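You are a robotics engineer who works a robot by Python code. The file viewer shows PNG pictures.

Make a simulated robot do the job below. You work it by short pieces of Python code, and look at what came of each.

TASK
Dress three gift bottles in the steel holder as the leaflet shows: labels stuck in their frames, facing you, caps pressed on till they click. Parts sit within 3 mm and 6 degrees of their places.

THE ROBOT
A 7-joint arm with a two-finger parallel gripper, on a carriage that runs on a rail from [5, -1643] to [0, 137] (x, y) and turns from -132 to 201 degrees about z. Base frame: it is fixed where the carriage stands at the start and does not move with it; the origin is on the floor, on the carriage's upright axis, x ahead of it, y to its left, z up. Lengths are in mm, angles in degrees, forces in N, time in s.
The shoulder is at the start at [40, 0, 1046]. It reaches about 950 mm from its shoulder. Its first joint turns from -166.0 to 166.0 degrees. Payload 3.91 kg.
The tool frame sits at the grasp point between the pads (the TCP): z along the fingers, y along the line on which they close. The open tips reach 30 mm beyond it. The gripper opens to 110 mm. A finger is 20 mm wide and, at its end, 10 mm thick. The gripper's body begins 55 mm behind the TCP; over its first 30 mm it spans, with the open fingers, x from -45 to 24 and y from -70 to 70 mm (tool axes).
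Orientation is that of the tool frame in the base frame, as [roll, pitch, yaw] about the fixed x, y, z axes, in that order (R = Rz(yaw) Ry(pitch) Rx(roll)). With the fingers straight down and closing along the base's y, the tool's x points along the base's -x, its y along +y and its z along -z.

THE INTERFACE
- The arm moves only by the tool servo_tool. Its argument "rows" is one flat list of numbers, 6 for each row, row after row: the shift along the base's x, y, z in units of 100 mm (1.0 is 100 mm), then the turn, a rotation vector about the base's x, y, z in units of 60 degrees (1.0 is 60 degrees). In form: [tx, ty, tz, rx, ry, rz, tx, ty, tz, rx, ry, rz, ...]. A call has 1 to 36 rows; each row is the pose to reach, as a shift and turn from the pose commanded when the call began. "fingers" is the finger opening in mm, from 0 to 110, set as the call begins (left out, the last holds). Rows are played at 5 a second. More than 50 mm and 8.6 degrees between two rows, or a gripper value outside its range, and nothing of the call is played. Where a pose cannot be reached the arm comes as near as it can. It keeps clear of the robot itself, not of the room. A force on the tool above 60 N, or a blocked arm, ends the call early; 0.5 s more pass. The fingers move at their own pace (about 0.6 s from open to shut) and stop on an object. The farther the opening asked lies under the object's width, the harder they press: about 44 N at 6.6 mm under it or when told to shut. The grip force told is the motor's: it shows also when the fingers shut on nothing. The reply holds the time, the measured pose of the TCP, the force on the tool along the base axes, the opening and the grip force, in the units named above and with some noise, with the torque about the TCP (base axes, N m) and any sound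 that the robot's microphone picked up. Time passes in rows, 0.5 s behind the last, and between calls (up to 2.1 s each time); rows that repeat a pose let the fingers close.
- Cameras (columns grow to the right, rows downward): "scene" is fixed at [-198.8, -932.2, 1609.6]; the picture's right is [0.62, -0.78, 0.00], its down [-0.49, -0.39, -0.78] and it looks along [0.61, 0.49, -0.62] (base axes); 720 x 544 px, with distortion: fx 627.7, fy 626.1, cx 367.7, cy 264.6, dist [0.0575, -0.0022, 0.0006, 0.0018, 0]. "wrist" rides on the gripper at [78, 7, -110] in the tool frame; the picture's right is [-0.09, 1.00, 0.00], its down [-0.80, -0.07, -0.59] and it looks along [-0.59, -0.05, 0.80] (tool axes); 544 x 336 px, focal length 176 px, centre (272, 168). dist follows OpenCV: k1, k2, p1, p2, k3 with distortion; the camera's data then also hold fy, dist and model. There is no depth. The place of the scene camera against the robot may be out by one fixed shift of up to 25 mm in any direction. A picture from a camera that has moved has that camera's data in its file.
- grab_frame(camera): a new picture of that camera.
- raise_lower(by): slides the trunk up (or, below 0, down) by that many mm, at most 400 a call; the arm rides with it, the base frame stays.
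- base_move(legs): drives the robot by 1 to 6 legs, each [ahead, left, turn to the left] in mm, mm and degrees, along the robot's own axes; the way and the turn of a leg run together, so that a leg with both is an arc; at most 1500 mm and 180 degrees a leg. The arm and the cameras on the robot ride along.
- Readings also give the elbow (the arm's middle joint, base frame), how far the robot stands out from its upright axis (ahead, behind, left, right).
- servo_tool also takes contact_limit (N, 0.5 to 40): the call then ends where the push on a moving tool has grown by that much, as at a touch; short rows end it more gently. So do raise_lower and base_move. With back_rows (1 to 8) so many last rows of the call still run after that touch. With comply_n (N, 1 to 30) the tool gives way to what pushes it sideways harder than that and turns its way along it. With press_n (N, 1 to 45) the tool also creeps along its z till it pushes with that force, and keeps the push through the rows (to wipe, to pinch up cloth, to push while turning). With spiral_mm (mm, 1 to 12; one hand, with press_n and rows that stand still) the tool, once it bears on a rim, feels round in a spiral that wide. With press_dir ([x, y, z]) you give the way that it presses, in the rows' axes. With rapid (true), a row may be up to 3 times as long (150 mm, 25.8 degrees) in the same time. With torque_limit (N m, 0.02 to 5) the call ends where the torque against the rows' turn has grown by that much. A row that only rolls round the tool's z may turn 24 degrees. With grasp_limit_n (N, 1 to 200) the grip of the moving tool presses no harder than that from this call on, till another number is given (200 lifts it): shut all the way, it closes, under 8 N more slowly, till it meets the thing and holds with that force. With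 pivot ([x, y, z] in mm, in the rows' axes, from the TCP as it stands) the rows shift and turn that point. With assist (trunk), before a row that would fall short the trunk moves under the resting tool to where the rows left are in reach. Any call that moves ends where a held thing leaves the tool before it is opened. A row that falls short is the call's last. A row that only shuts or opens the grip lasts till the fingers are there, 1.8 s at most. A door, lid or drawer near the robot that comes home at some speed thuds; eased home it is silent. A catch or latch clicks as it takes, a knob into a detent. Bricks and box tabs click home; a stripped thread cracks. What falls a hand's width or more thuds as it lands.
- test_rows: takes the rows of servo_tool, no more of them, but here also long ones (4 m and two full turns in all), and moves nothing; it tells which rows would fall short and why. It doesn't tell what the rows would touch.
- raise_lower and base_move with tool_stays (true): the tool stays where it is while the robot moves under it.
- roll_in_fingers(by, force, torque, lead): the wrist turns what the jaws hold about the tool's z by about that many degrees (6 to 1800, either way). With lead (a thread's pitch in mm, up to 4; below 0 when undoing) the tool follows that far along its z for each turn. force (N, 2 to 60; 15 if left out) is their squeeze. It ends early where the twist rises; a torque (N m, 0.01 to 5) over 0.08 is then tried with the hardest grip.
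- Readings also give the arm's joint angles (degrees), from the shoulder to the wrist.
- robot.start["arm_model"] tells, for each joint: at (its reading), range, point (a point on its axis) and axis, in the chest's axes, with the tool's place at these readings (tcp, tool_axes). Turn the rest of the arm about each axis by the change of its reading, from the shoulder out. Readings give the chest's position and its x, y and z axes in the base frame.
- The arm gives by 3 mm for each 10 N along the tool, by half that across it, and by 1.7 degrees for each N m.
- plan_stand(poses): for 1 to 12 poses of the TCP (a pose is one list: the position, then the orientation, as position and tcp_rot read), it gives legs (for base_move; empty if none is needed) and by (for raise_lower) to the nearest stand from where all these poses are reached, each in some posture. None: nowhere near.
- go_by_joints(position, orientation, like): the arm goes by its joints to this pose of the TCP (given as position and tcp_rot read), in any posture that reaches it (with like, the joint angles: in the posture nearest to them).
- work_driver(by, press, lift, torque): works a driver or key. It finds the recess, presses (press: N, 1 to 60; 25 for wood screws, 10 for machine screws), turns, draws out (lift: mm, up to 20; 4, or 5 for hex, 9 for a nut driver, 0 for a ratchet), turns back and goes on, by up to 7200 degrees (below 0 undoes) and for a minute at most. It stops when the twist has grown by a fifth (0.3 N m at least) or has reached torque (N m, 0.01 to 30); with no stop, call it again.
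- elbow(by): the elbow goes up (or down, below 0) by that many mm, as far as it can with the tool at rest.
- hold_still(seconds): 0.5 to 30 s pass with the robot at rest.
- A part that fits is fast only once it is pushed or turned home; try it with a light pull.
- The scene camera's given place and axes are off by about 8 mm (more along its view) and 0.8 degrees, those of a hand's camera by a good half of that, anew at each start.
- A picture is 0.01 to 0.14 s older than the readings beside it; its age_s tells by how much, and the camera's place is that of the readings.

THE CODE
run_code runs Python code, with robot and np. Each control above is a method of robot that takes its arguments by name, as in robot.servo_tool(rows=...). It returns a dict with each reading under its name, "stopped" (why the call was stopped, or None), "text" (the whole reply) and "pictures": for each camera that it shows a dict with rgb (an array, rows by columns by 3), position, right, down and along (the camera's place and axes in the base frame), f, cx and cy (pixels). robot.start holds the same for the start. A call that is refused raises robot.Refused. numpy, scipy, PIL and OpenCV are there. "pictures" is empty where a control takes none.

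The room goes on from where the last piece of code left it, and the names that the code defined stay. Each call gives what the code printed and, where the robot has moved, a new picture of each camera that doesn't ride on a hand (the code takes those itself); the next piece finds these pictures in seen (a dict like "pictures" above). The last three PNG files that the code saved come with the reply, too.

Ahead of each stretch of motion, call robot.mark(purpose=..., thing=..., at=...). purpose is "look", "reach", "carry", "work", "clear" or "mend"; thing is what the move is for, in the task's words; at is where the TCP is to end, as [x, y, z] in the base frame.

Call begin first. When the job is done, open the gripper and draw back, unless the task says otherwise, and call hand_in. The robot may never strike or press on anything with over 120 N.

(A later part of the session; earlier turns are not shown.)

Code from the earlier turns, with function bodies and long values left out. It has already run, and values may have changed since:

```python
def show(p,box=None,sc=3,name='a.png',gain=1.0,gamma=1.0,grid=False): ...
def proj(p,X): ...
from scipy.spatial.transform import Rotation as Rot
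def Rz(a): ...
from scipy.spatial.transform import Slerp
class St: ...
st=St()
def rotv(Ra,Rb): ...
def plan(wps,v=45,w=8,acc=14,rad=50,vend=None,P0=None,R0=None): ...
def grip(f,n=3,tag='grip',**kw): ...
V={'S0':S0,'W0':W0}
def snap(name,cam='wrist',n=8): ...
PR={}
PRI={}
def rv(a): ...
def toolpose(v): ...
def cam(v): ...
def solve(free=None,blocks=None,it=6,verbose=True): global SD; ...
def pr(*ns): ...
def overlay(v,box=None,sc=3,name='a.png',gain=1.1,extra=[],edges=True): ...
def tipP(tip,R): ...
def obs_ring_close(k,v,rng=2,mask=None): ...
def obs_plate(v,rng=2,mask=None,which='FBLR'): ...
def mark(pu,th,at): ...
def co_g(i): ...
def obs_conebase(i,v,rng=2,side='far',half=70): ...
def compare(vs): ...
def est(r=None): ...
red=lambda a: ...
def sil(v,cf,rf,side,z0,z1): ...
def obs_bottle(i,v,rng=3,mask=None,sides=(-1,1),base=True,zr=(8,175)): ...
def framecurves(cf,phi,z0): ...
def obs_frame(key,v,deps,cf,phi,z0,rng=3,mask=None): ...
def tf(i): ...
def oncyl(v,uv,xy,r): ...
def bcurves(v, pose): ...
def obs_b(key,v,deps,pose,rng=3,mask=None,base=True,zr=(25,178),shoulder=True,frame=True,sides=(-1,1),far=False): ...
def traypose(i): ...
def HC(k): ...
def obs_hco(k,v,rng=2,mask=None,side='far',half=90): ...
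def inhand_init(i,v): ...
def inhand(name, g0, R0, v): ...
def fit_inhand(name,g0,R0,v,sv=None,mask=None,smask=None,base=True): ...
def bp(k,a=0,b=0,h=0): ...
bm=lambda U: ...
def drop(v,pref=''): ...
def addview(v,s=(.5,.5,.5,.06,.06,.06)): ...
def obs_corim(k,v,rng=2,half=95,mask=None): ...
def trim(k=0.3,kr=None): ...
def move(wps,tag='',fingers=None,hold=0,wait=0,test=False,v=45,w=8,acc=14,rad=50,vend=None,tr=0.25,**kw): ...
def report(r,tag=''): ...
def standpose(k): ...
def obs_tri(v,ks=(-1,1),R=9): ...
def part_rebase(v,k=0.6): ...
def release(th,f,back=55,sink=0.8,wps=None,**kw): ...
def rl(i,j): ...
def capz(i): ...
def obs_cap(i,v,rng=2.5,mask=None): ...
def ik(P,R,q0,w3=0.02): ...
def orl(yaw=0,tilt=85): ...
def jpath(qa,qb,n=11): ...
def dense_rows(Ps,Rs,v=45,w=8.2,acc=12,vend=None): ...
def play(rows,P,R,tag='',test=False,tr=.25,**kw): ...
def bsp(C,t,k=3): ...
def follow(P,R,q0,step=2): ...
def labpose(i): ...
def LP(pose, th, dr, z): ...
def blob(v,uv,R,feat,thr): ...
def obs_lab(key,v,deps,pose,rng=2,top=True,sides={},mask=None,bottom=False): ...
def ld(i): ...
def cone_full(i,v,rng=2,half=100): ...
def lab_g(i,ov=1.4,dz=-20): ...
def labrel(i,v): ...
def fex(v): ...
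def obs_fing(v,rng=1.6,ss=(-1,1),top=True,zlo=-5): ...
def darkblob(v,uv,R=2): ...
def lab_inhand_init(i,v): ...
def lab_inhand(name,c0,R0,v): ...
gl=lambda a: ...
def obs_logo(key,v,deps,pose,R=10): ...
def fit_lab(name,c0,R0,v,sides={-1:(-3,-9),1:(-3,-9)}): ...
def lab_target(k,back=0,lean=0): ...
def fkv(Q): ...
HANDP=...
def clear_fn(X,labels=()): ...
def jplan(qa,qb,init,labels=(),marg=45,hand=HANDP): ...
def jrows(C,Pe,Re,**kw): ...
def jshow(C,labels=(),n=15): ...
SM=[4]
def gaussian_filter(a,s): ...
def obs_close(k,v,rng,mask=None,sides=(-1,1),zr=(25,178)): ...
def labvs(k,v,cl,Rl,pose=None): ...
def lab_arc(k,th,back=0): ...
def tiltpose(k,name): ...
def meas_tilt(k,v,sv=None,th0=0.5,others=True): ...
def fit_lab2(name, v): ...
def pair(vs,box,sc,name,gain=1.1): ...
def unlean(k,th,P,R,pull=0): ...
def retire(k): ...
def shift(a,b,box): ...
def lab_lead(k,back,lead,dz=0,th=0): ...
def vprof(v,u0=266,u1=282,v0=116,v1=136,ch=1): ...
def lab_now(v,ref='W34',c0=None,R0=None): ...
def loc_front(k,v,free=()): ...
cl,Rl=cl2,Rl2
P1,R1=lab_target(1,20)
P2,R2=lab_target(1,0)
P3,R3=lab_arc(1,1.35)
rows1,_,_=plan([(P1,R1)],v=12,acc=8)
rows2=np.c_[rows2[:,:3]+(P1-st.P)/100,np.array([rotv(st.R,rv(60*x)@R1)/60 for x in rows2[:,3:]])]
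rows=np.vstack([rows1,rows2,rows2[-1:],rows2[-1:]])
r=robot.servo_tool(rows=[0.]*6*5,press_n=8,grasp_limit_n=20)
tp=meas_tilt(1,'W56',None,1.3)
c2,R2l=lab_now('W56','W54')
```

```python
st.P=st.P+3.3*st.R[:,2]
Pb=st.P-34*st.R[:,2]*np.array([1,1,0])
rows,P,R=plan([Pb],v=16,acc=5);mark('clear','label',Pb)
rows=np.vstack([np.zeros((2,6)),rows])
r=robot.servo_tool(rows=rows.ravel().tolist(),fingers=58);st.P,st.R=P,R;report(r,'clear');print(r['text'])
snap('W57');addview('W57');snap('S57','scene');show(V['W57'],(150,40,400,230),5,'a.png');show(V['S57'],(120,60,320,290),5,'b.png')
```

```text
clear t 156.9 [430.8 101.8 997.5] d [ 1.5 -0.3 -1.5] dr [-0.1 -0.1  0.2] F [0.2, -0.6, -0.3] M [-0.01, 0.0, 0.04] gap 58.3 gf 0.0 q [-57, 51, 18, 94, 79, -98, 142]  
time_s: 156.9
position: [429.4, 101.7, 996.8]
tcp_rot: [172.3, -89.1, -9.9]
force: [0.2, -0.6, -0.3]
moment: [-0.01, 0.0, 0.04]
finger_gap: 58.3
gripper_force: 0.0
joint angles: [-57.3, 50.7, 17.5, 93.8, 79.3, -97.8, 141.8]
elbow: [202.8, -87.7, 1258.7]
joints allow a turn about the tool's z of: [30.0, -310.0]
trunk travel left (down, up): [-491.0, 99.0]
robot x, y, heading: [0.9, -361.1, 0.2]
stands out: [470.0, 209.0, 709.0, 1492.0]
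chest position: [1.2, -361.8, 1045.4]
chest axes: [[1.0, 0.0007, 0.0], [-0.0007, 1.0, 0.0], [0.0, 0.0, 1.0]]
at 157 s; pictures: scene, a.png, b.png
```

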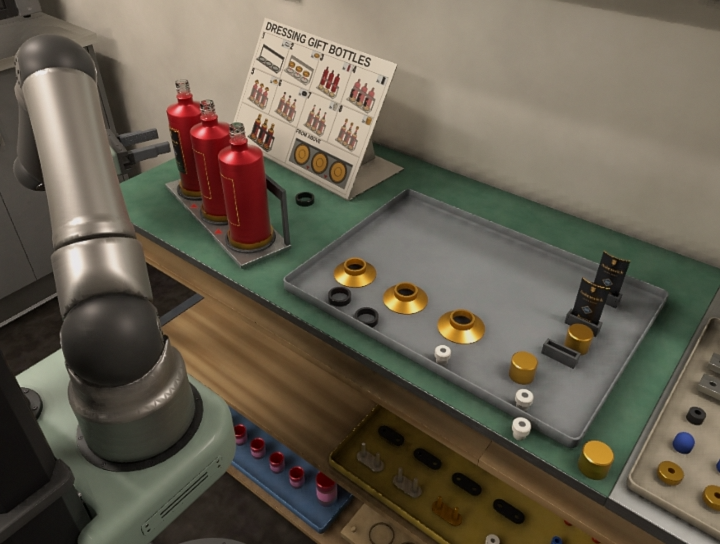

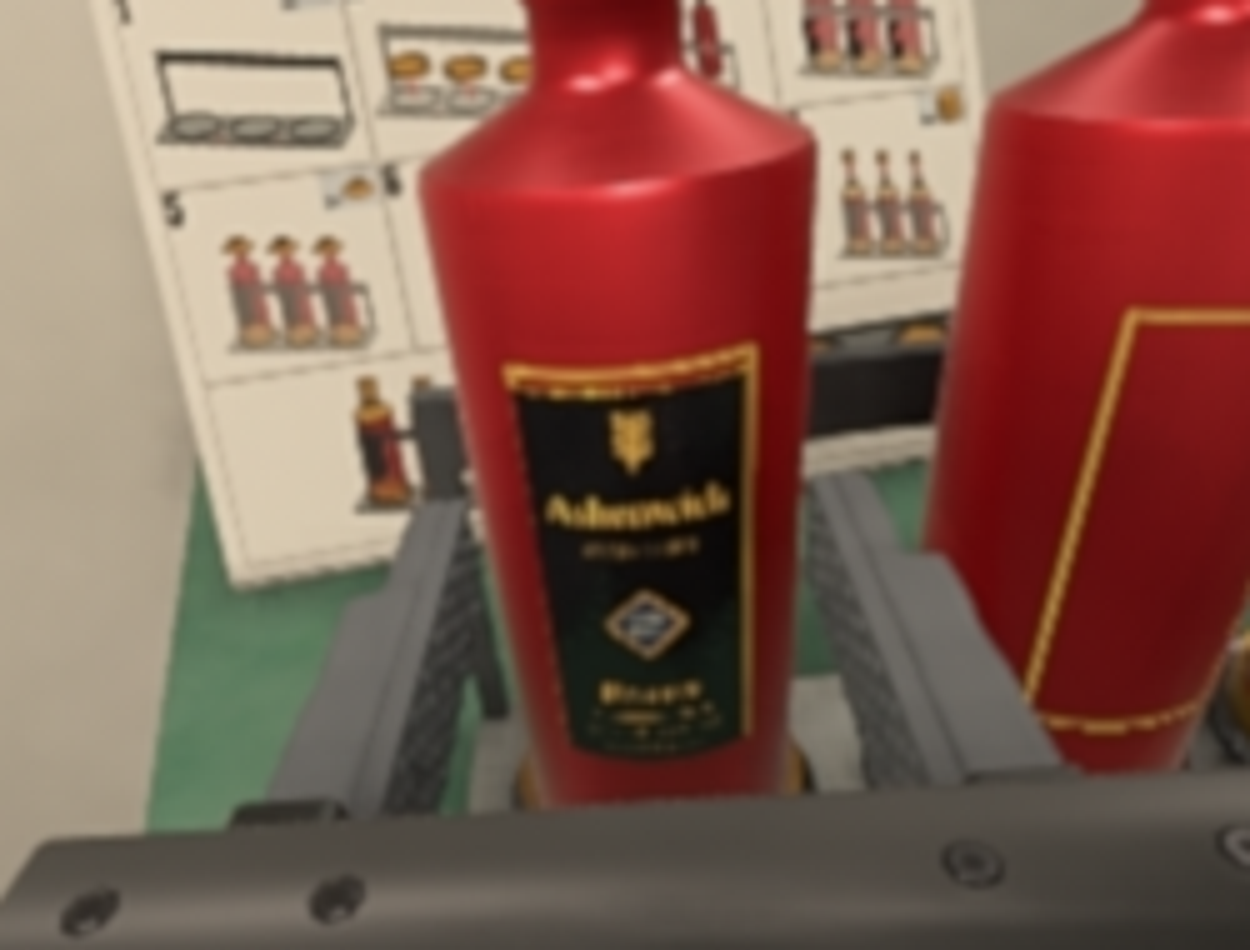

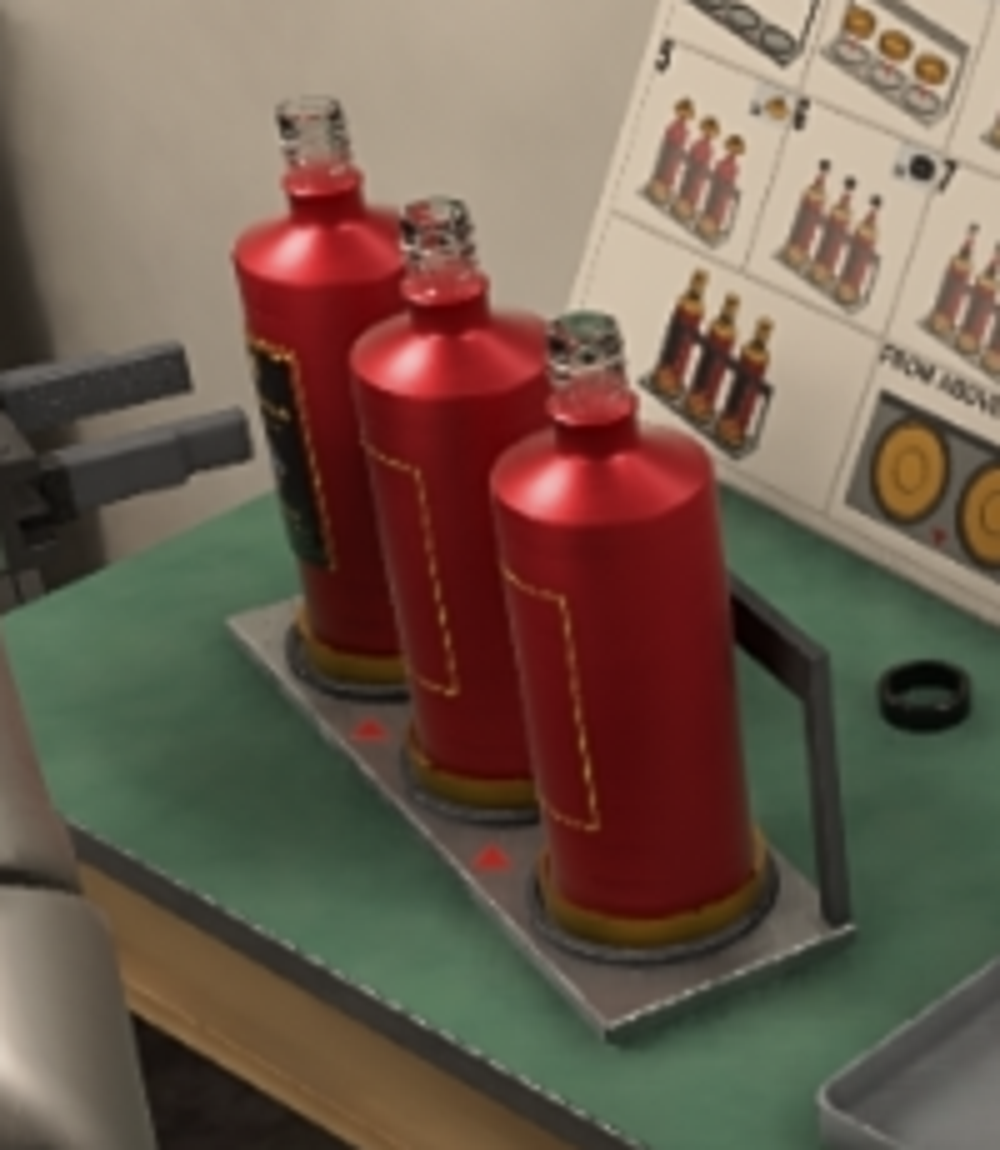

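```python
retire(1)
def fit_front(k,v,sv,labelled=(1,)):
    for rng in(2.5,1.5):
        for j in(-1,0,1):
            if abs(j-k)>1: continue
            D=['sb%d'%j,'H','hbz']
            SM[0]=4
            obs_b('sb%d'%j,v,D,standpose(j),rng,base=False,frame=False,sides=(-1,1) if j==k else ((-1,) if j<k else (1,)),zr=(60,178))
            if j not in labelled: obs_close(j,v,rng,sides=(-1,) if j<k else ((1,) if j>k else (-1,1)))
        SM[0]=4;obs_b('sb%d'%k,sv,['sb%d'%k,'H','hbz'],standpose(k),rng,base=False,frame=False,sides=(-1,),zr=(30,178))
        solve(free=['v_'+v,'sb%d'%k],verbose=False)
    pr('sb%d'%k);print((PR['v_'+v]-PRI['v_'+v][0]).round(2))
fit_front(1,'W57','S57')
def labplace(k):
    def f():
        c,Rb=standpose(k)();return c+Rb@[np.sqrt(41**2-22.2**2),0,(PR['frd'][1]+PR['frd'][2])/2+PR['lad'][2]/2],Rb
    return f
def laboutline(k):
    t=np.linspace(-1,1,15);z=np.linspace(0,-96.2,15);p=labplace(k)
    return [LP(p,t,0,0),LP(p,t,0,-96.2),LP(p,-1,0,z),LP(p,1,0,z),LP(p,0,0,PR['logo'][0]),LP(p,0,0,-10)]
overlay('W57',(200,40,380,220),7,'a.png',extra=laboutline(1))
overlay('S57',(150,70,250,220),8,'b.png',extra=laboutline(1))
print(proj(cam('W57'),LP(labplace(1),0,0,np.array([PR['logo'][0],-10]))).round(2),blob('W57',proj(cam('W57'),LP(labplace(1),0,0,-10))[0],6,lambda a:a[...,0],70))
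print(obs_logo('tmp','W57',[],labplace(1),R=10));drop('W57','tmp')
```

```text
sb1 [  2.42  -0.5  163.15] +- [0.23 0.18 1.5 ]
[-0.72 -0.15  0.77  0.02 -0.03 -0.03]
[[279.8  163.91]
 [277.15 127.62]] [275.78238151 127.09277568]
[278.8020999  164.34849087]
at 157 s; pictures: a.png, b.png
```

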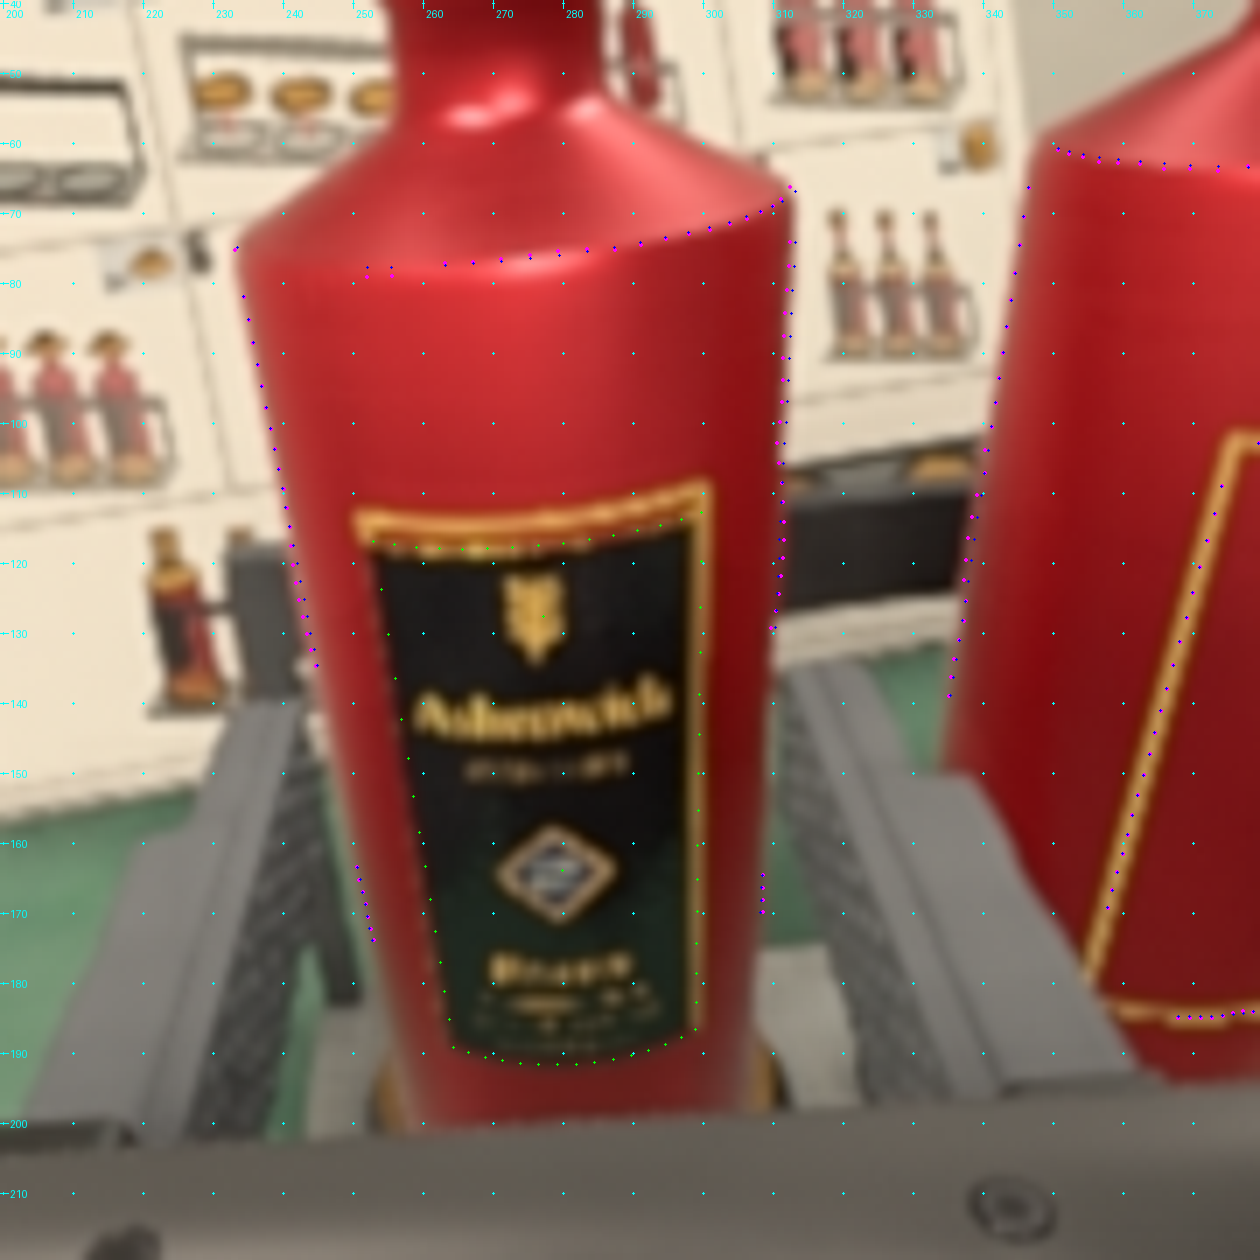

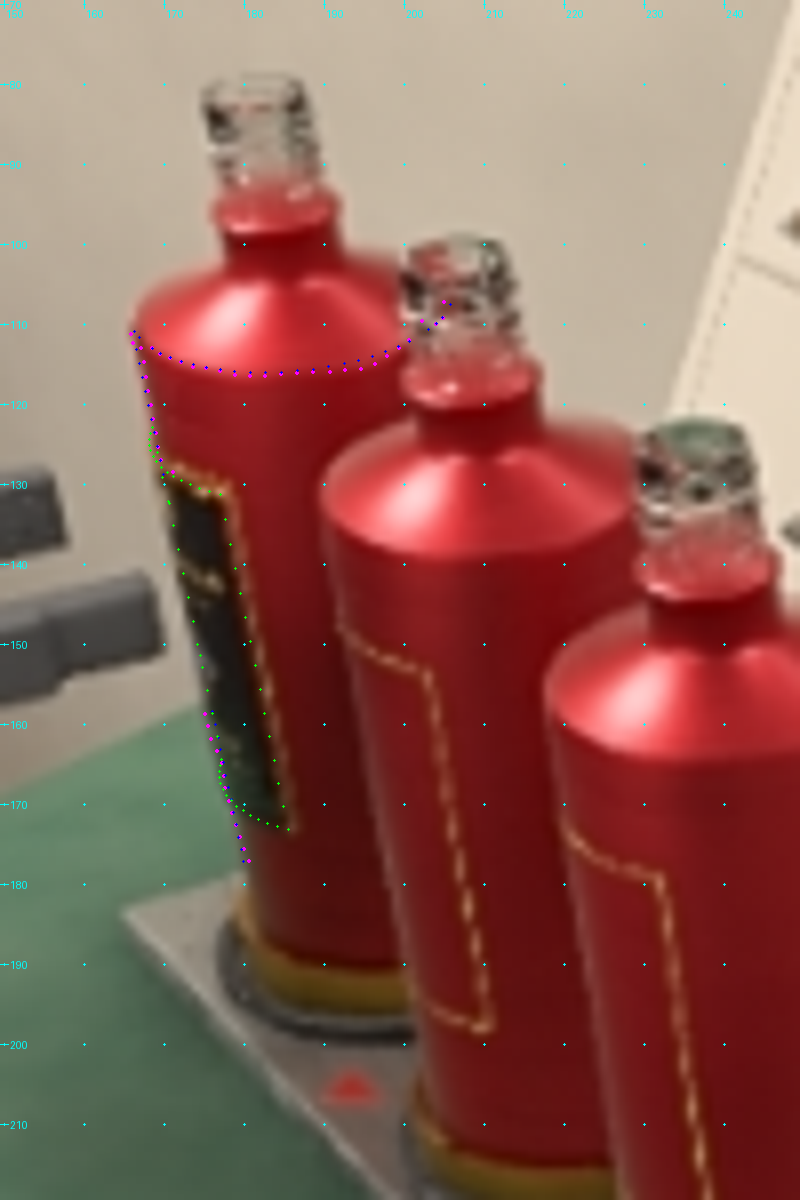

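```python
part_rebase('W57',0.6)
def side_g(k,h=131,past=10):
    c,Rb=standpose(k)();R=Rb@Rl.T
    R=rv(rotv(Rb,Rz(PR['sb%d'%k][2])))@R
    return c+[0,0,h]+(past-30)*R[:,2],R
Pg,Rg=side_g(1);print(st.P.round(1),Pg.round(1),rotv(st.R,Rg).round(2),Rg.round(3))
mark('mend','bottle',Pg)
move([(Pg,Rg)],'test',test=True)
```

```text
[429.8 101.8 998.6] [495.9  80.3 997.2] [-0.37 -1.23  0.42] [[-0.006 -0.297  0.955]
 [ 0.003 -0.955 -0.297]
 [ 1.     0.001  0.007]]
test 5 rows every row is in reach
at 157 s; pictures: scene
```

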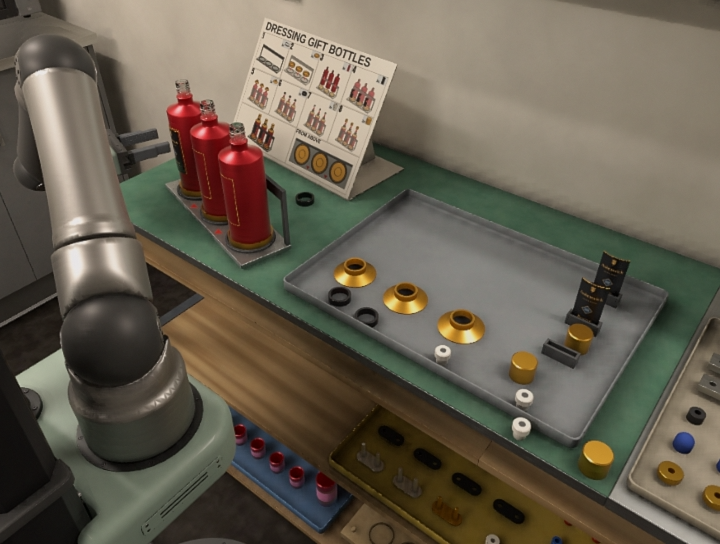

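```python
Rg=orl(PR['sb1'][2]-180,90);print(Rg.round(3))
Pg=standpose(1)()[0]+[0,0,131]-20*Rg[:,2]
r=move([(Pg,Rg)],'to bottle',fingers=90,v=22,acc=7)
snap('W58');addview('W58');show(V['W58'],None,2.5,'a.png')
```

```text
[[ 0.    -0.29   0.957]
 [-0.    -0.957 -0.29 ]
 [ 1.     0.    -0.   ]]
to bottle t 158.5 [496.3  80.4 996.6] d [ 0.5  0.3 -0.7] dr [ 0.1  0.2 -0.2] F [-0.5, -0.3, -0.5] M [0.01, -0.03, 0.03] gap 90.0 gf 0.2 q [-52, 51, 15, 92, 74, -92, 141]
at 159 s; pictures: scene, a.png
```

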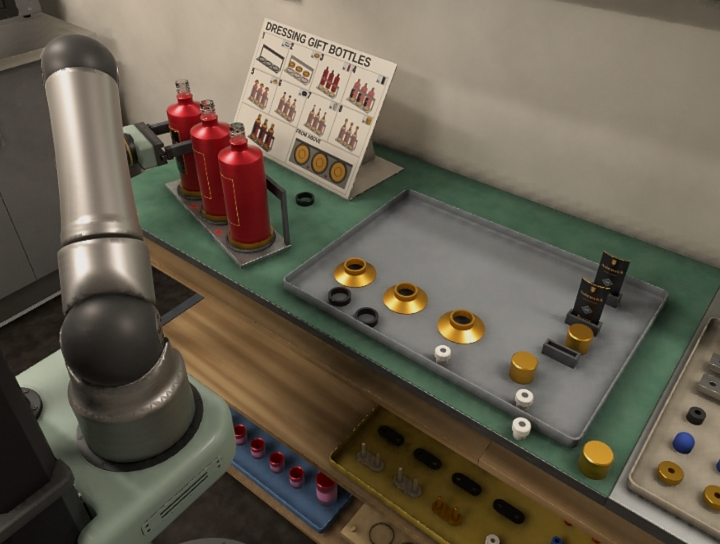

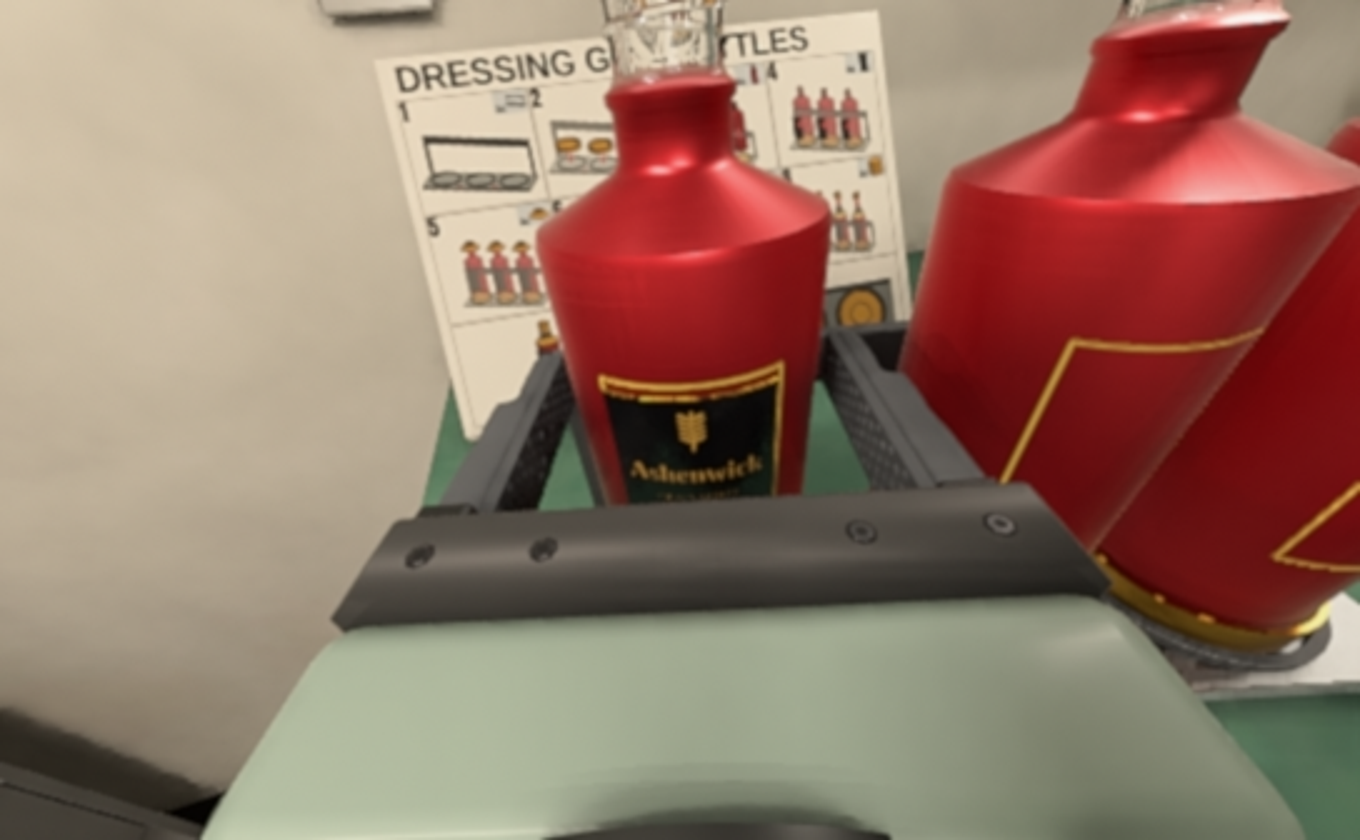

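```python
def fit_near(k,v,labelled=(1,),free=True):
    for rng in(2.5,1.5):
        for j in(-1,0,1):
            if abs(j-k)>1: continue
            D=['sb%d'%j,'H','hbz']
            SM[0]=4
            obs_b('sb%d'%j,v,D,standpose(j),rng,base=False,frame=False,sides=(-1,1) if j==k else ((-1,) if j<k else (1,)),zr=(120,180))
            if j not in labelled: obs_close(j,v,rng,sides=(-1,) if j<k else ((1,) if j>k else (-1,1)),zr=(120,180))
        solve(free=['v_'+v]+(['sb%d'%k] if free else []),verbose=False)
    print(PR['sb%d'%k].round(2),(PR['v_'+v]-PRI['v_'+v][0]).round(2))
    P,R=toolpose(v);c=standpose(k)()[0]+[0,0,131];print('bottle in tool',(R.T@(c-P)).round(2),'tool',P.round(1),'cmd',st.P.round(1))
fit_near(1,'W58');overlay('W58',(180,0,544,280),3.8,'a.png',extra=laboutline(1))
```

```text
[  2.82  -0.62 163.14] [-0.76 -0.5   0.39 -0.04 -0.05 -0.05]
bottle in tool [ 0.4  -0.43 20.62] tool [495.5  79.9 997. ] cmd [495.9  80.3 997.1]
at 159 s; pictures: a.png
```

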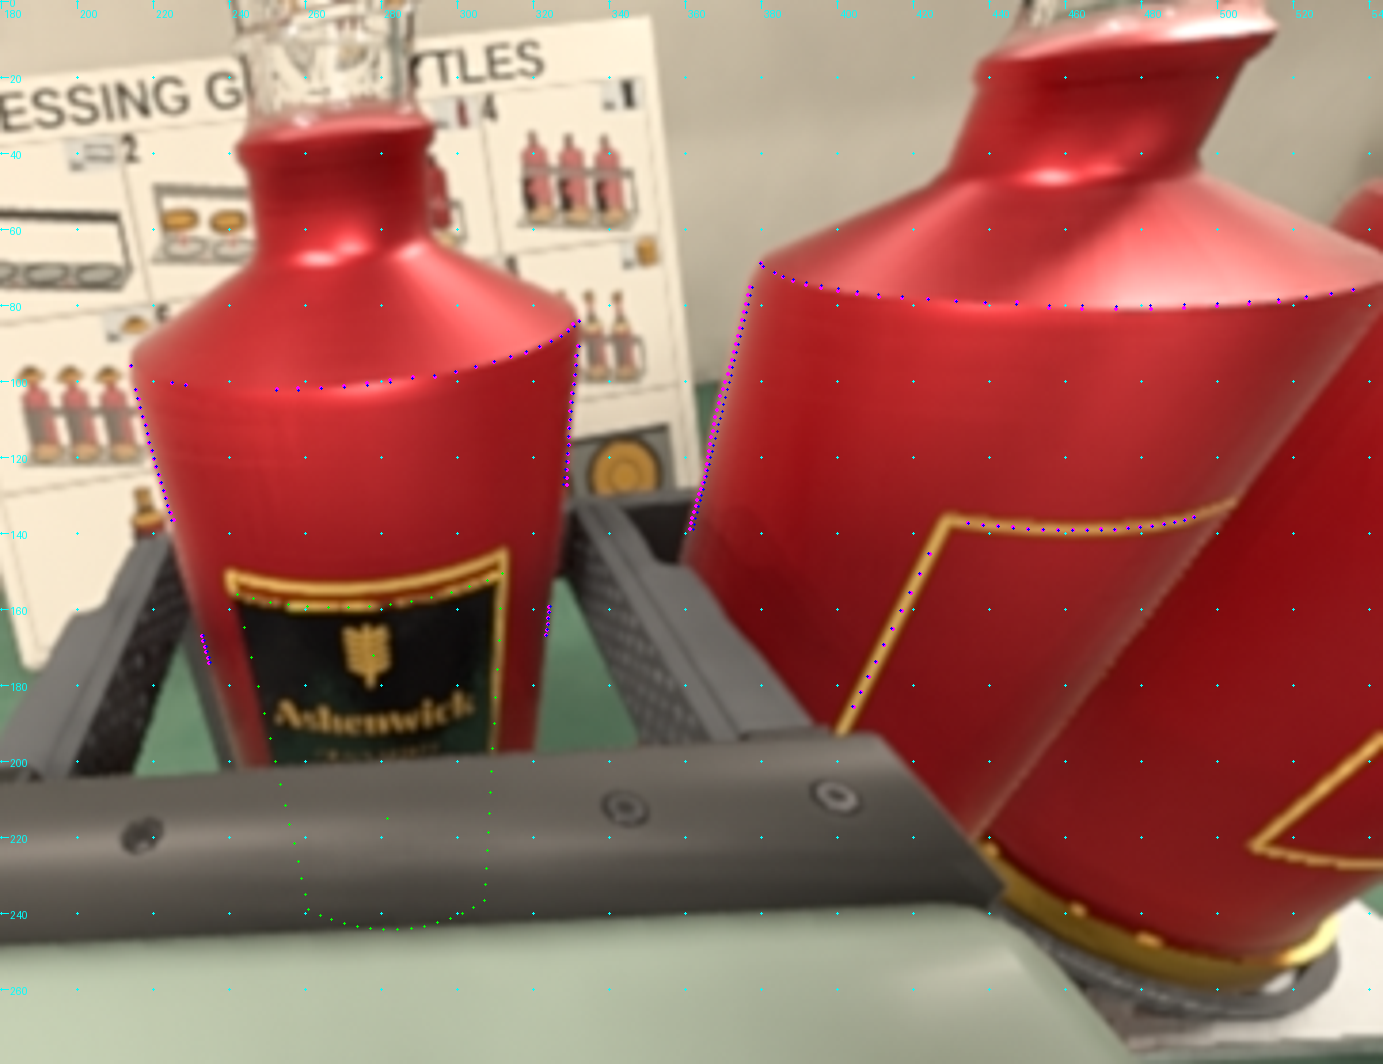

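```python
def recentre(k,d,daz,up=3.5):
    c=standpose(k)()[0];c=np.r_[c[:2],st.P[2]];Q=Rz(daz)
    P1=c+Q@(st.P-c)+np.r_[d,0];R1=Q@st.R;mark('mend','bottle',P1)
    grip(30,2,grasp_limit_n=35)
    D=P1-st.P;w=rotv(st.R,R1)
    rows=np.array([np.r_[(D*s+[0,0,z])/100,w*s/60] for s,z in((0,up*.6),(.3,up),(.8,up),(1,up*.6),(1,.3),(1,-.3))])
    r=robot.servo_tool(rows=rows.ravel().tolist());st.P,st.R=P1+[0,0,-.3],R1;report(r,'shift')
recentre(1,[-2.5,.6],1.6)
snap('W59');addview('W59');snap('S59','scene')
retire(1);PR['sb1']=PR['sb1']+[-2.5,.6,1.6];PRI['sb1']=(PR['sb1'].copy(),np.array([2,2,.5]))
fit_near(1,'W59');overlay('W59',(180,0,544,280),3.8,'a.png',extra=laboutline(1))
```

```text
grip t 159.5 [495.9  80.7 995.4] d [-0.   0.4 -1.7] dr [ 0.   0.2 -0.1] F [-0.3, 0.6, -0.3] M [0.0, 0.0, -0.04] gap 79.4 gf 34.5 q [-52, 51, 15, 92, 74, -92, 141]  ['mean force: [0.1, 0.42, -0.17]']
shift t 160.9 [495.1  80.9 996.4] d [ 1.8  0.6 -0.5] dr [ 0.2  0.1 -0.3] F [-0.4, -0.3, -5.4] M [0.02, 0.12, -0.01] gap 79.4 gf 35.1 q [-52, 51, 15, 94, 73, -91, 142]  
[  2.01  -1.12 164.74] [-0.7  -1.04 -0.28 -0.01 -0.05 -0.08]
bottle in tool [ 1.29  0.38 21.03] tool [494.4  79.8 996.1] cmd [493.3  80.3 996.8]
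at 161 s; pictures: scene, a.png
```

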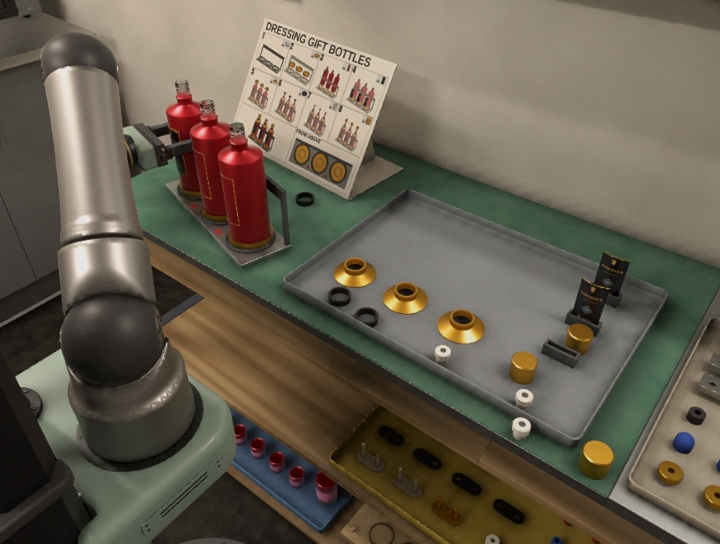

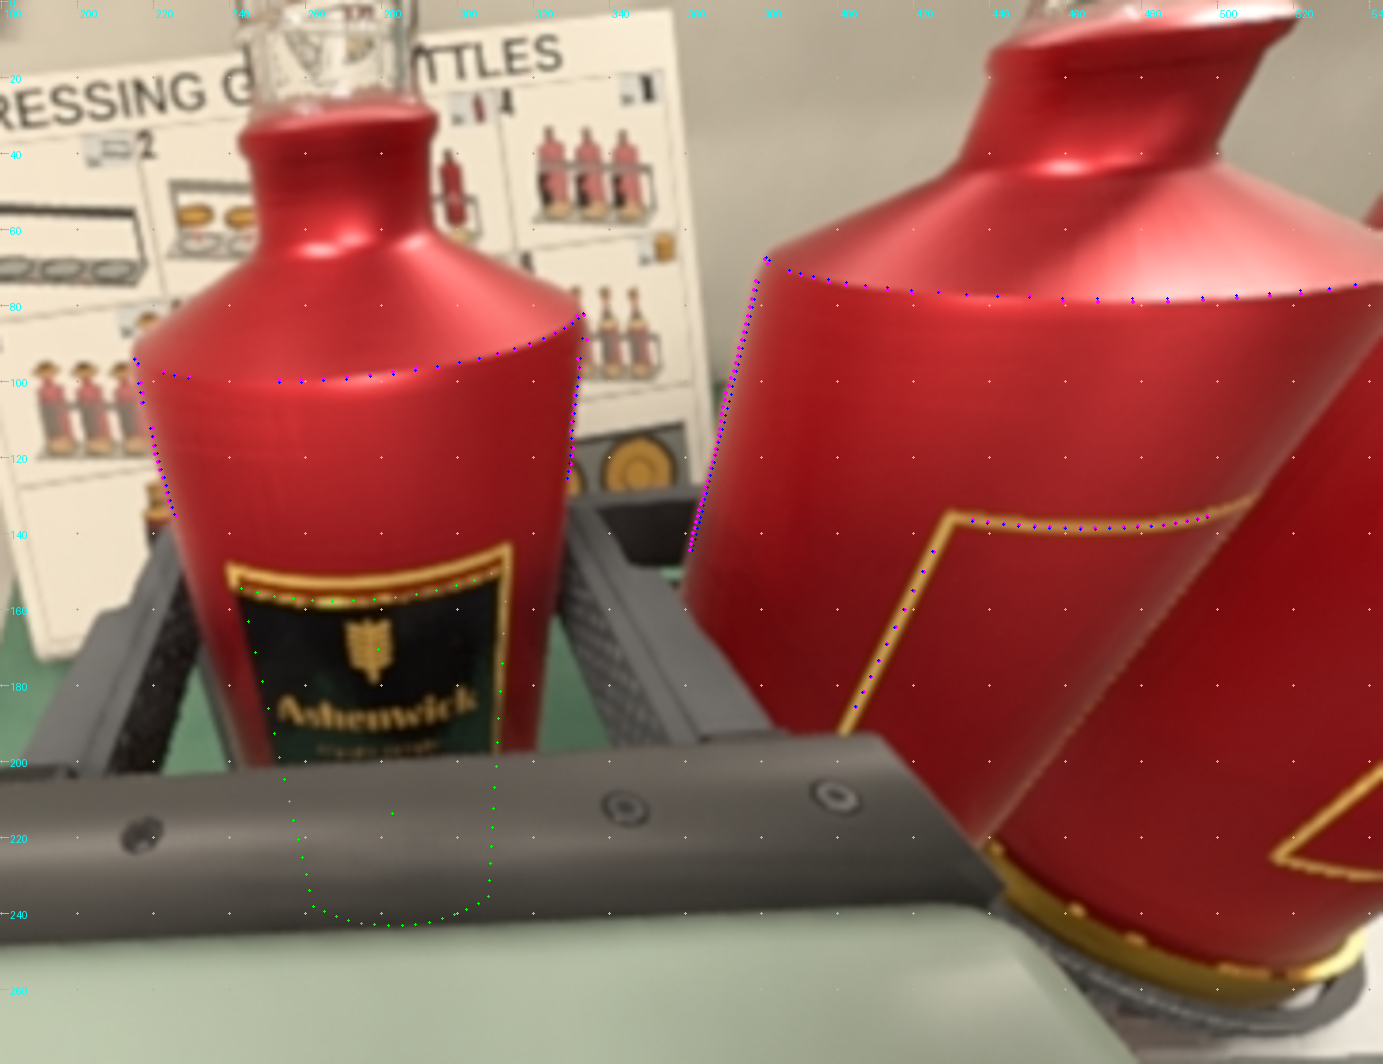

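```python
D=np.array([-1.9,1.1,0]);mark('mend','bottle',st.P+D+[0,0,-2])
rows=np.array([np.r_[(D*s+[0,0,z])/100,0,0,0] for s,z in((.6,0),(1,0),(1,-1),(1,-1.8))])
r=robot.servo_tool(rows=rows.ravel().tolist());st.P=st.P+D+[0,0,-1.8];report(r,'shift')
snap('W60');addview('W60');snap('S60','scene')
retire(1);PR['sb1']=PR['sb1']+[-1.9,1.1,0];PRI['sb1']=(PR['sb1'].copy(),np.array([2,2,.5]))
fit_near(1,'W60')
```

```text
shift t 162.1 [493.   82.6 995.8] d [1.6 1.2 0.8] dr [ 0.1 -0.  -0.3] F [1.3, 1.0, 2.2] M [-0.06, 0.04, 0.03] gap 79.4 gf 35.3 q [-52, 51, 15, 94, 73, -92, 142]  
[ -0.38   0.78 164.74] [-0.87 -0.99  0.21  0.   -0.05 -0.09]
bottle in tool [ 1.28  0.3  20.89] tool [492.1  81.6 996. ] cmd [491.4  81.4 995. ]
at 162 s; pictures: scene
```

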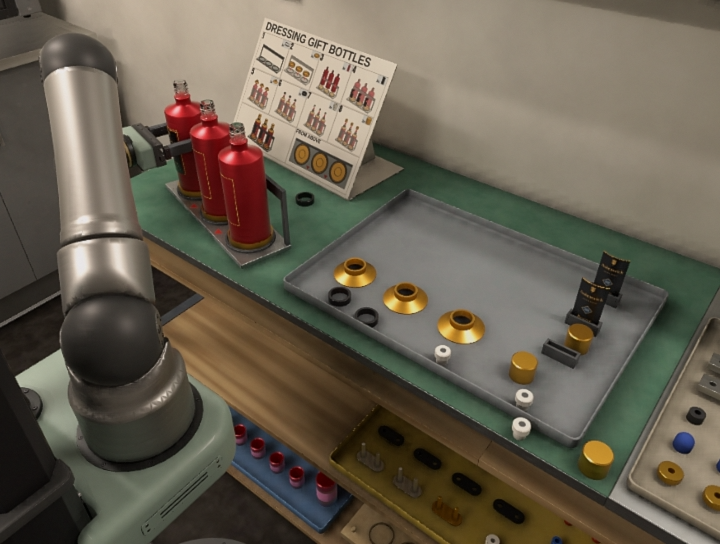

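```python
def jpath(C,Pa,Ra,Pe,Re,n=240):
    ts=np.linspace(0,1,n);Q=bsp(C,ts);P,R,_=fkv(Q)
    dP0,dP1=Pa-P[0],Pe-P[-1];e0,e1=rotv(R[0],Ra),rotv(R[-1],Re)
    return [p+dP0*(1-t)+dP1*t for p,t in zip(P,ts)],[rv(e0*(1-t)+e1*t)@r for r,t in zip(R,ts)]
def lpath(Pa,Ra,Pb,Rb,n=40):
    w=rotv(Ra,Rb);ts=np.linspace(0,1,n);return [Pa+(Pb-Pa)*t for t in ts],[rv(w*t)@Ra for t in ts]
def chain(segs,sig=8,k=5.5):
    P=np.array(sum([list(s[0][(1 if i else 0):]) for i,s in enumerate(segs)],[]));R=np.array(sum([list(s[1][(1 if i else 0):]) for i,s in enumerate(segs)],[]))
    ang=np.array([np.linalg.norm(rotv(a,b)) for a,b in zip(R[:-1],R[1:])]);ds=np.maximum(np.linalg.norm(np.diff(P,axis=0),axis=1),ang*k)+1e-6;s=np.r_[0,np.cumsum(ds)]
    n=max(40,int(s[-1]/2));ss=np.linspace(0,s[-1],n);h=ss[1]
    P2=np.stack([np.interp(ss,s,P[:,j]) for j in range(3)],1);q=Slerp(s,Rot.from_matrix(R))(np.minimum(ss,s[-1])).as_quat()
    for i in range(1,n):
        if q[i]@q[i-1]<0: q[i]=-q[i]
    X=np.c_[P2,q];m=min(n-1,int(4*sig/h)+1);Xp=np.vstack([2*X[0]-X[m:0:-1],X,2*X[-1]-X[-2:-m-2:-1]]);X=gaussian_filter(Xp,(sig/h,0))[m:m+n]
    return list(X[:,:3]),list(Rot.from_quat(X[:,3:]).as_matrix())
INIT=[[40,20,0,118,115,55,40],[15,0,0,125,100,0,90],[-35,5,3,135,85,-75,150],[-68,32,4,118,84,-88,148]]
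qn=np.array(st.last['joint angles'])
Pr=st.P-72*st.R[:,2]+[0,0,2];qa,e=ik(Pr,st.R,qn);print(qa.round(0),e)
Pg,Rg=lab_g(1,1.3);Ppre=Pg-38*Rg[:,2]+[0,0,22]
qb,e=ik(Ppre,Rg,[52,49,-5,109,121,76,21]);print(qb.round(0),e,ik(Pg,Rg,qb)[0].round(0))
C=jplan(qa,qb,INIT[::-1],labels=(1,2));jshow(C,(1,2))
```

```text
[-58.  50.  18.  97.  78. -98. 144.] 0.0009393274654464173
[ 49.  48.  -3. 103. 123.  70.  25.] 0.0014866432285991688 [ 47.  53.  -2.  97. 126.  67.  25.]
[-58.  50.  18.  97.  78. -98. 144.] tip [451.  93. 997.] z [ 0.96 -0.26 -0.  ] clear 23.0
[-58.  36.  17. 105.  90. -90. 137.] tip [ 423.   49. 1042.] z [ 0.94 -0.3  -0.18] clear 42.0
[-56.  23.  16. 112. 101. -82. 128.] tip [ 410.   -5. 1087.] z [ 0.88 -0.33 -0.33] clear 45.0
[-52.  10.  15. 117. 109. -75. 118.] tip [ 408.  -62. 1125.] z [ 0.83 -0.33 -0.45] clear 45.0
[-46.  -0.  13. 121. 115. -67. 106.] tip [ 415. -120. 1151.] z [ 0.79 -0.31 -0.53] clear 43.0
[-38.  -8.  11. 124. 120. -58.  95.] tip [ 430. -181. 1161.] z [ 0.75 -0.29 -0.59] clear 43.0
[-28. -12.   8. 128. 123. -48.  84.] tip [ 449. -243. 1155.] z [ 0.72 -0.27 -0.63] clear 54.0
[-17. -13.   5. 130. 125. -36.  73.] tip [ 471. -308. 1139.] z [ 0.71 -0.25 -0.66] clear 92.0
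[ -6. -12.   2. 132. 126. -23.  64.] tip [ 493. -375. 1117.] z [ 0.71 -0.23 -0.67] clear 132.0
[  6.  -7.  -0. 133. 126.  -9.  55.] tip [ 513. -442. 1093.] z [ 0.73 -0.2  -0.65] clear 146.0
[ 17.  -0.  -3. 132. 125.   7.  46.] tip [ 533. -509. 1069.] z [ 0.77 -0.16 -0.61] clear 119.0
[ 27.   9.  -4. 129. 123.  25.  39.] tip [ 551. -573. 1044.] z [ 0.84 -0.11 -0.54] clear 90.0
[ 36.  21.  -5. 124. 122.  42.  33.] tip [ 567. -638. 1018.] z [ 0.9  -0.05 -0.42] clear 59.0
[ 43.  34.  -5. 115. 122.  57.  28.] tip [ 580. -701.  990.] z [ 0.96 -0.01 -0.27] clear 26.0
[ 49.  48.  -3. 103. 123.  70.  25.] tip [ 595. -761.  957.] z [ 1.    0.01 -0.09] clear -10.0
at 162 s; pictures: none, as the robot has not moved
```

```python
print(HANDP)
X=Ppre+HANDP@Rg.T;print(np.c_[X,clear_fn(X,(1,2))].round(0))
show(V['S33'],(380,150,720,520),4,'a.png')
```

```text
[[   0.    0.   30.]
 [   0.   35.   28.]
 [   0.  -35.   28.]
 [  22.    0.   32.]
 [ -76.   22.   25.]
 [ -76.  -22.   25.]
 [   0.   70.  -55.]
 [   0.  -70.  -55.]
 [ -45.    0.  -70.]
 [ -45.    0. -105.]
 [  95.    0. -110.]
 [ -45.    0. -205.]
 [   0.   45. -205.]
 [   0.  -45. -205.]]
[[ 595. -761.  957.   10.]
 [ 593. -796.  957.   25.]
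 [ 592. -726.  957.   25.]
 [ 598. -761.  979.   27.]
 [ 583. -783.  882.  -10.]
 [ 583. -739.  882.  -10.]
 [ 510. -832.  964.   72.]
 [ 509. -692.  964.   72.]
 [ 491. -762.  921.   29.]
 [ 456. -762.  924.   32.]
 [ 463. -762. 1064.  172.]
 [ 357. -763.  933.   41.]
 [ 361. -808.  977.   85.]
 [ 360. -718.  977.   85.]]
at 162 s; pictures: a.png
```

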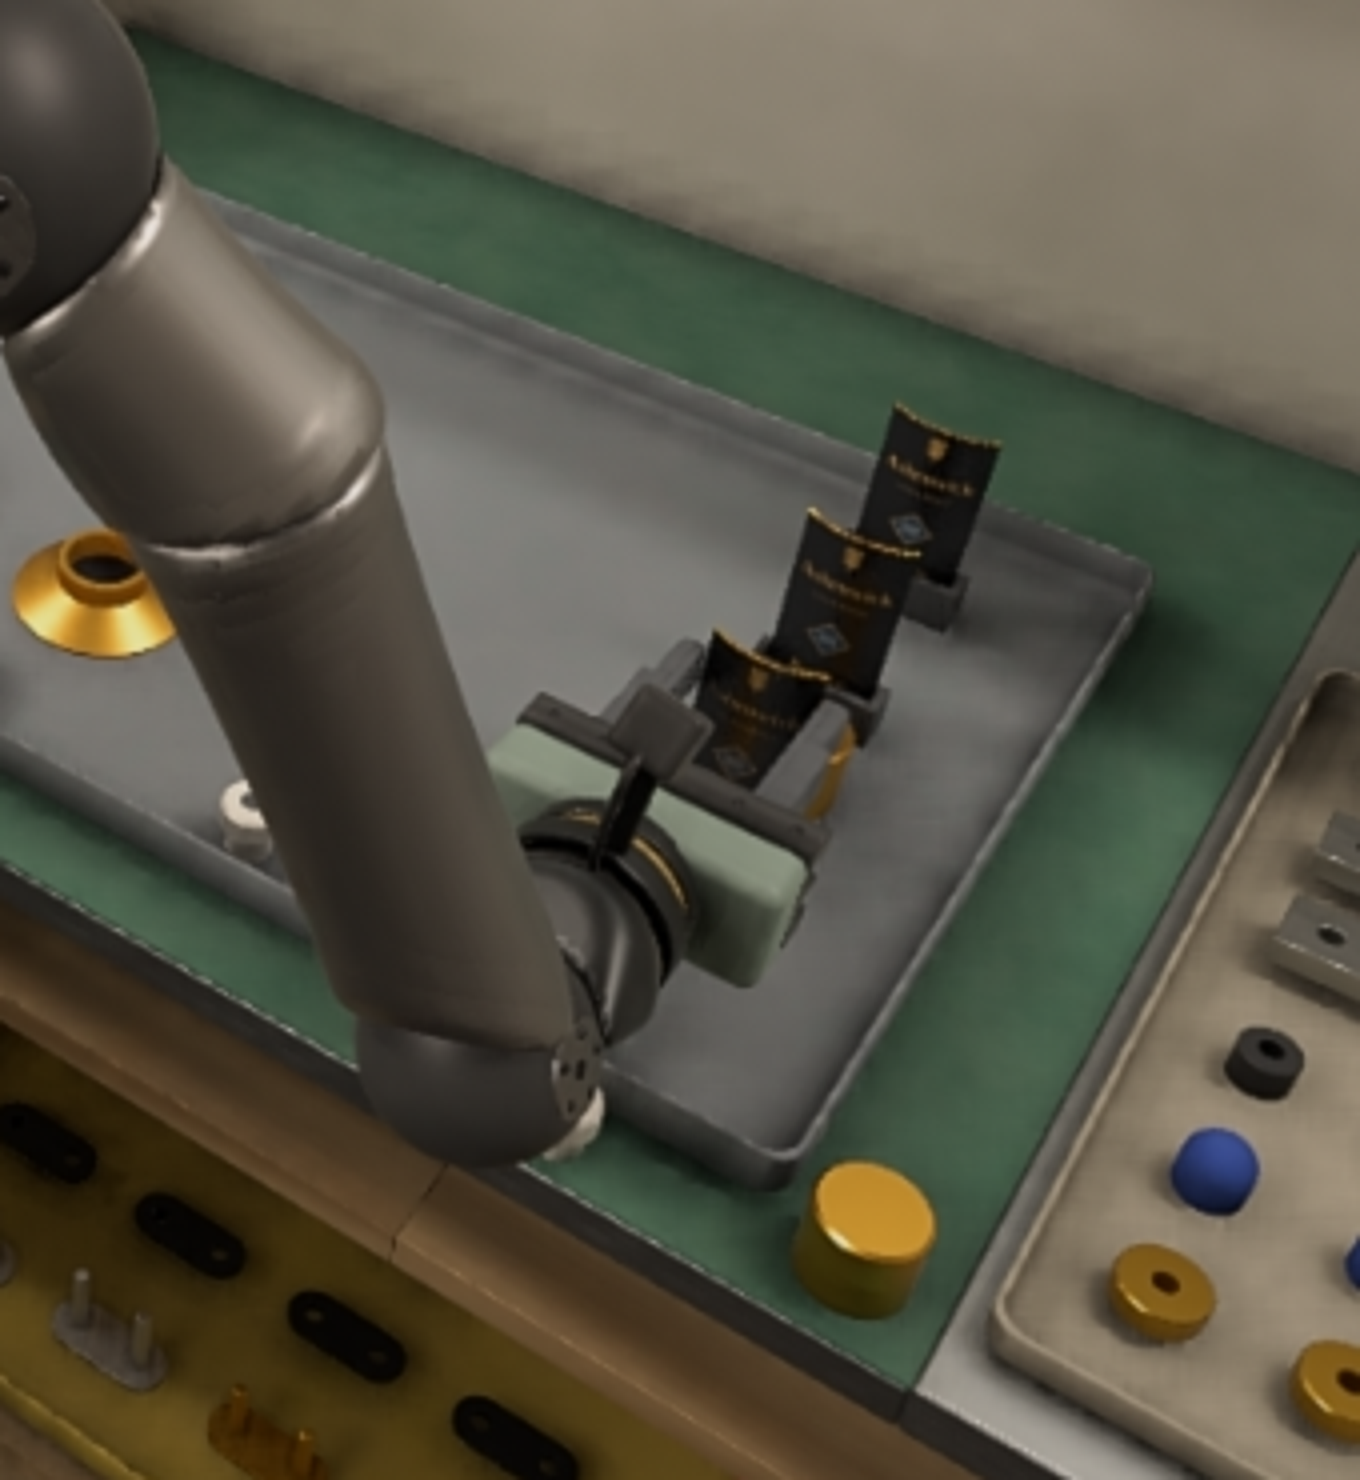

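```python
HANDE=np.delete(HANDP,[4,5],0)
def lab_g(i,ov=1.15,dz=-14,tilt=88):
    c,R=labpose(i)();Rg=orl(PR['la%d'%i][2]-180,tilt);return tipP(c+R@[-ov,0,dz],Rg),Rg
part_rebase('W60',0.4)
Pr=st.P-72*st.R[:,2]+[0,0,3];qa,e=ik(Pr,st.R,qn)
Pg,Rg=lab_g(1);Ppre=Pg-34*Rg[:,2]+[0,0,20]
qb,e=ik(Ppre,Rg,[52,49,-5,109,121,76,21])
C=jplan(qa,qb,INIT[::-1],labels=(1,2),hand=HANDE)
Ps,Rs=chain([lpath(st.P,st.R,Pr,st.R),jpath(C,Pr,st.R,Ppre,Rg)],sig=10)
rows,P,R=dense_rows(Ps,Rs);print(len(rows))
print([ (p+30*r[:,2]).round(0).tolist() for p,r in zip(P[:8],R[:8])])
print(clear_fn(P[:,None]+np.einsum('nij,kj->nki',R,HANDE),(1,2)).min(1).round(0))
t=play(rows,P,R,'test',test=True)
if 'every row' in t['text'] and len(rows)<=35:
    mark('clear','bottle',Pr)
    grip(92,1,'open')
    mark('reach','label',Ppre)
    r=play(rows,P,R,'to label')
    snap('W61');addview('W61');snap('S61','scene');show(V['W61'],None,2.5,'a.png')
```

```text
29
[[513.0, 76.0, 996.0], [495.0, 81.0, 997.0], [468.0, 88.0, 998.0], [450.0, 88.0, 1003.0], [438.0, 76.0, 1018.0], [425.0, 55.0, 1042.0], [416.0, 25.0, 1072.0], [412.0, -8.0, 1099.0]]
[-38. -22.   6.  23.  33.  41.  45.  48.  45.  44.  42.  45.  43.  63.
  76.  93. 123. 160. 195. 185. 171. 157. 138.  98.  62.  36.  23.  12.
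   8.]
test 29 rows every row is in reach
open t 162.7 [492.6  82.5 994.7] d [ 0.9  1.  -0.8] dr [0.  0.  0.1] F [-0.5, -0.3, -0.3] M [-0.01, 0.01, -0.01] gap 92.5 gf 0.0 q [-52, 51, 15, 94, 73, -92, 142]  ['mean force: [0.32, 0.4, 1.22]']
to label t 170.0 [ 567.6 -761.3  958.9] d [-0.6 -0.1 -0.9] dr [-0.2 -0.1  0.2] F [0.3, 1.3, 0.8] M [0.01, 0.0, 0.01] gap 92.5 gf 0.0 q [47, 49, -5, 103, 126, 74, 25]
at 170 s; pictures: scene, a.png
```

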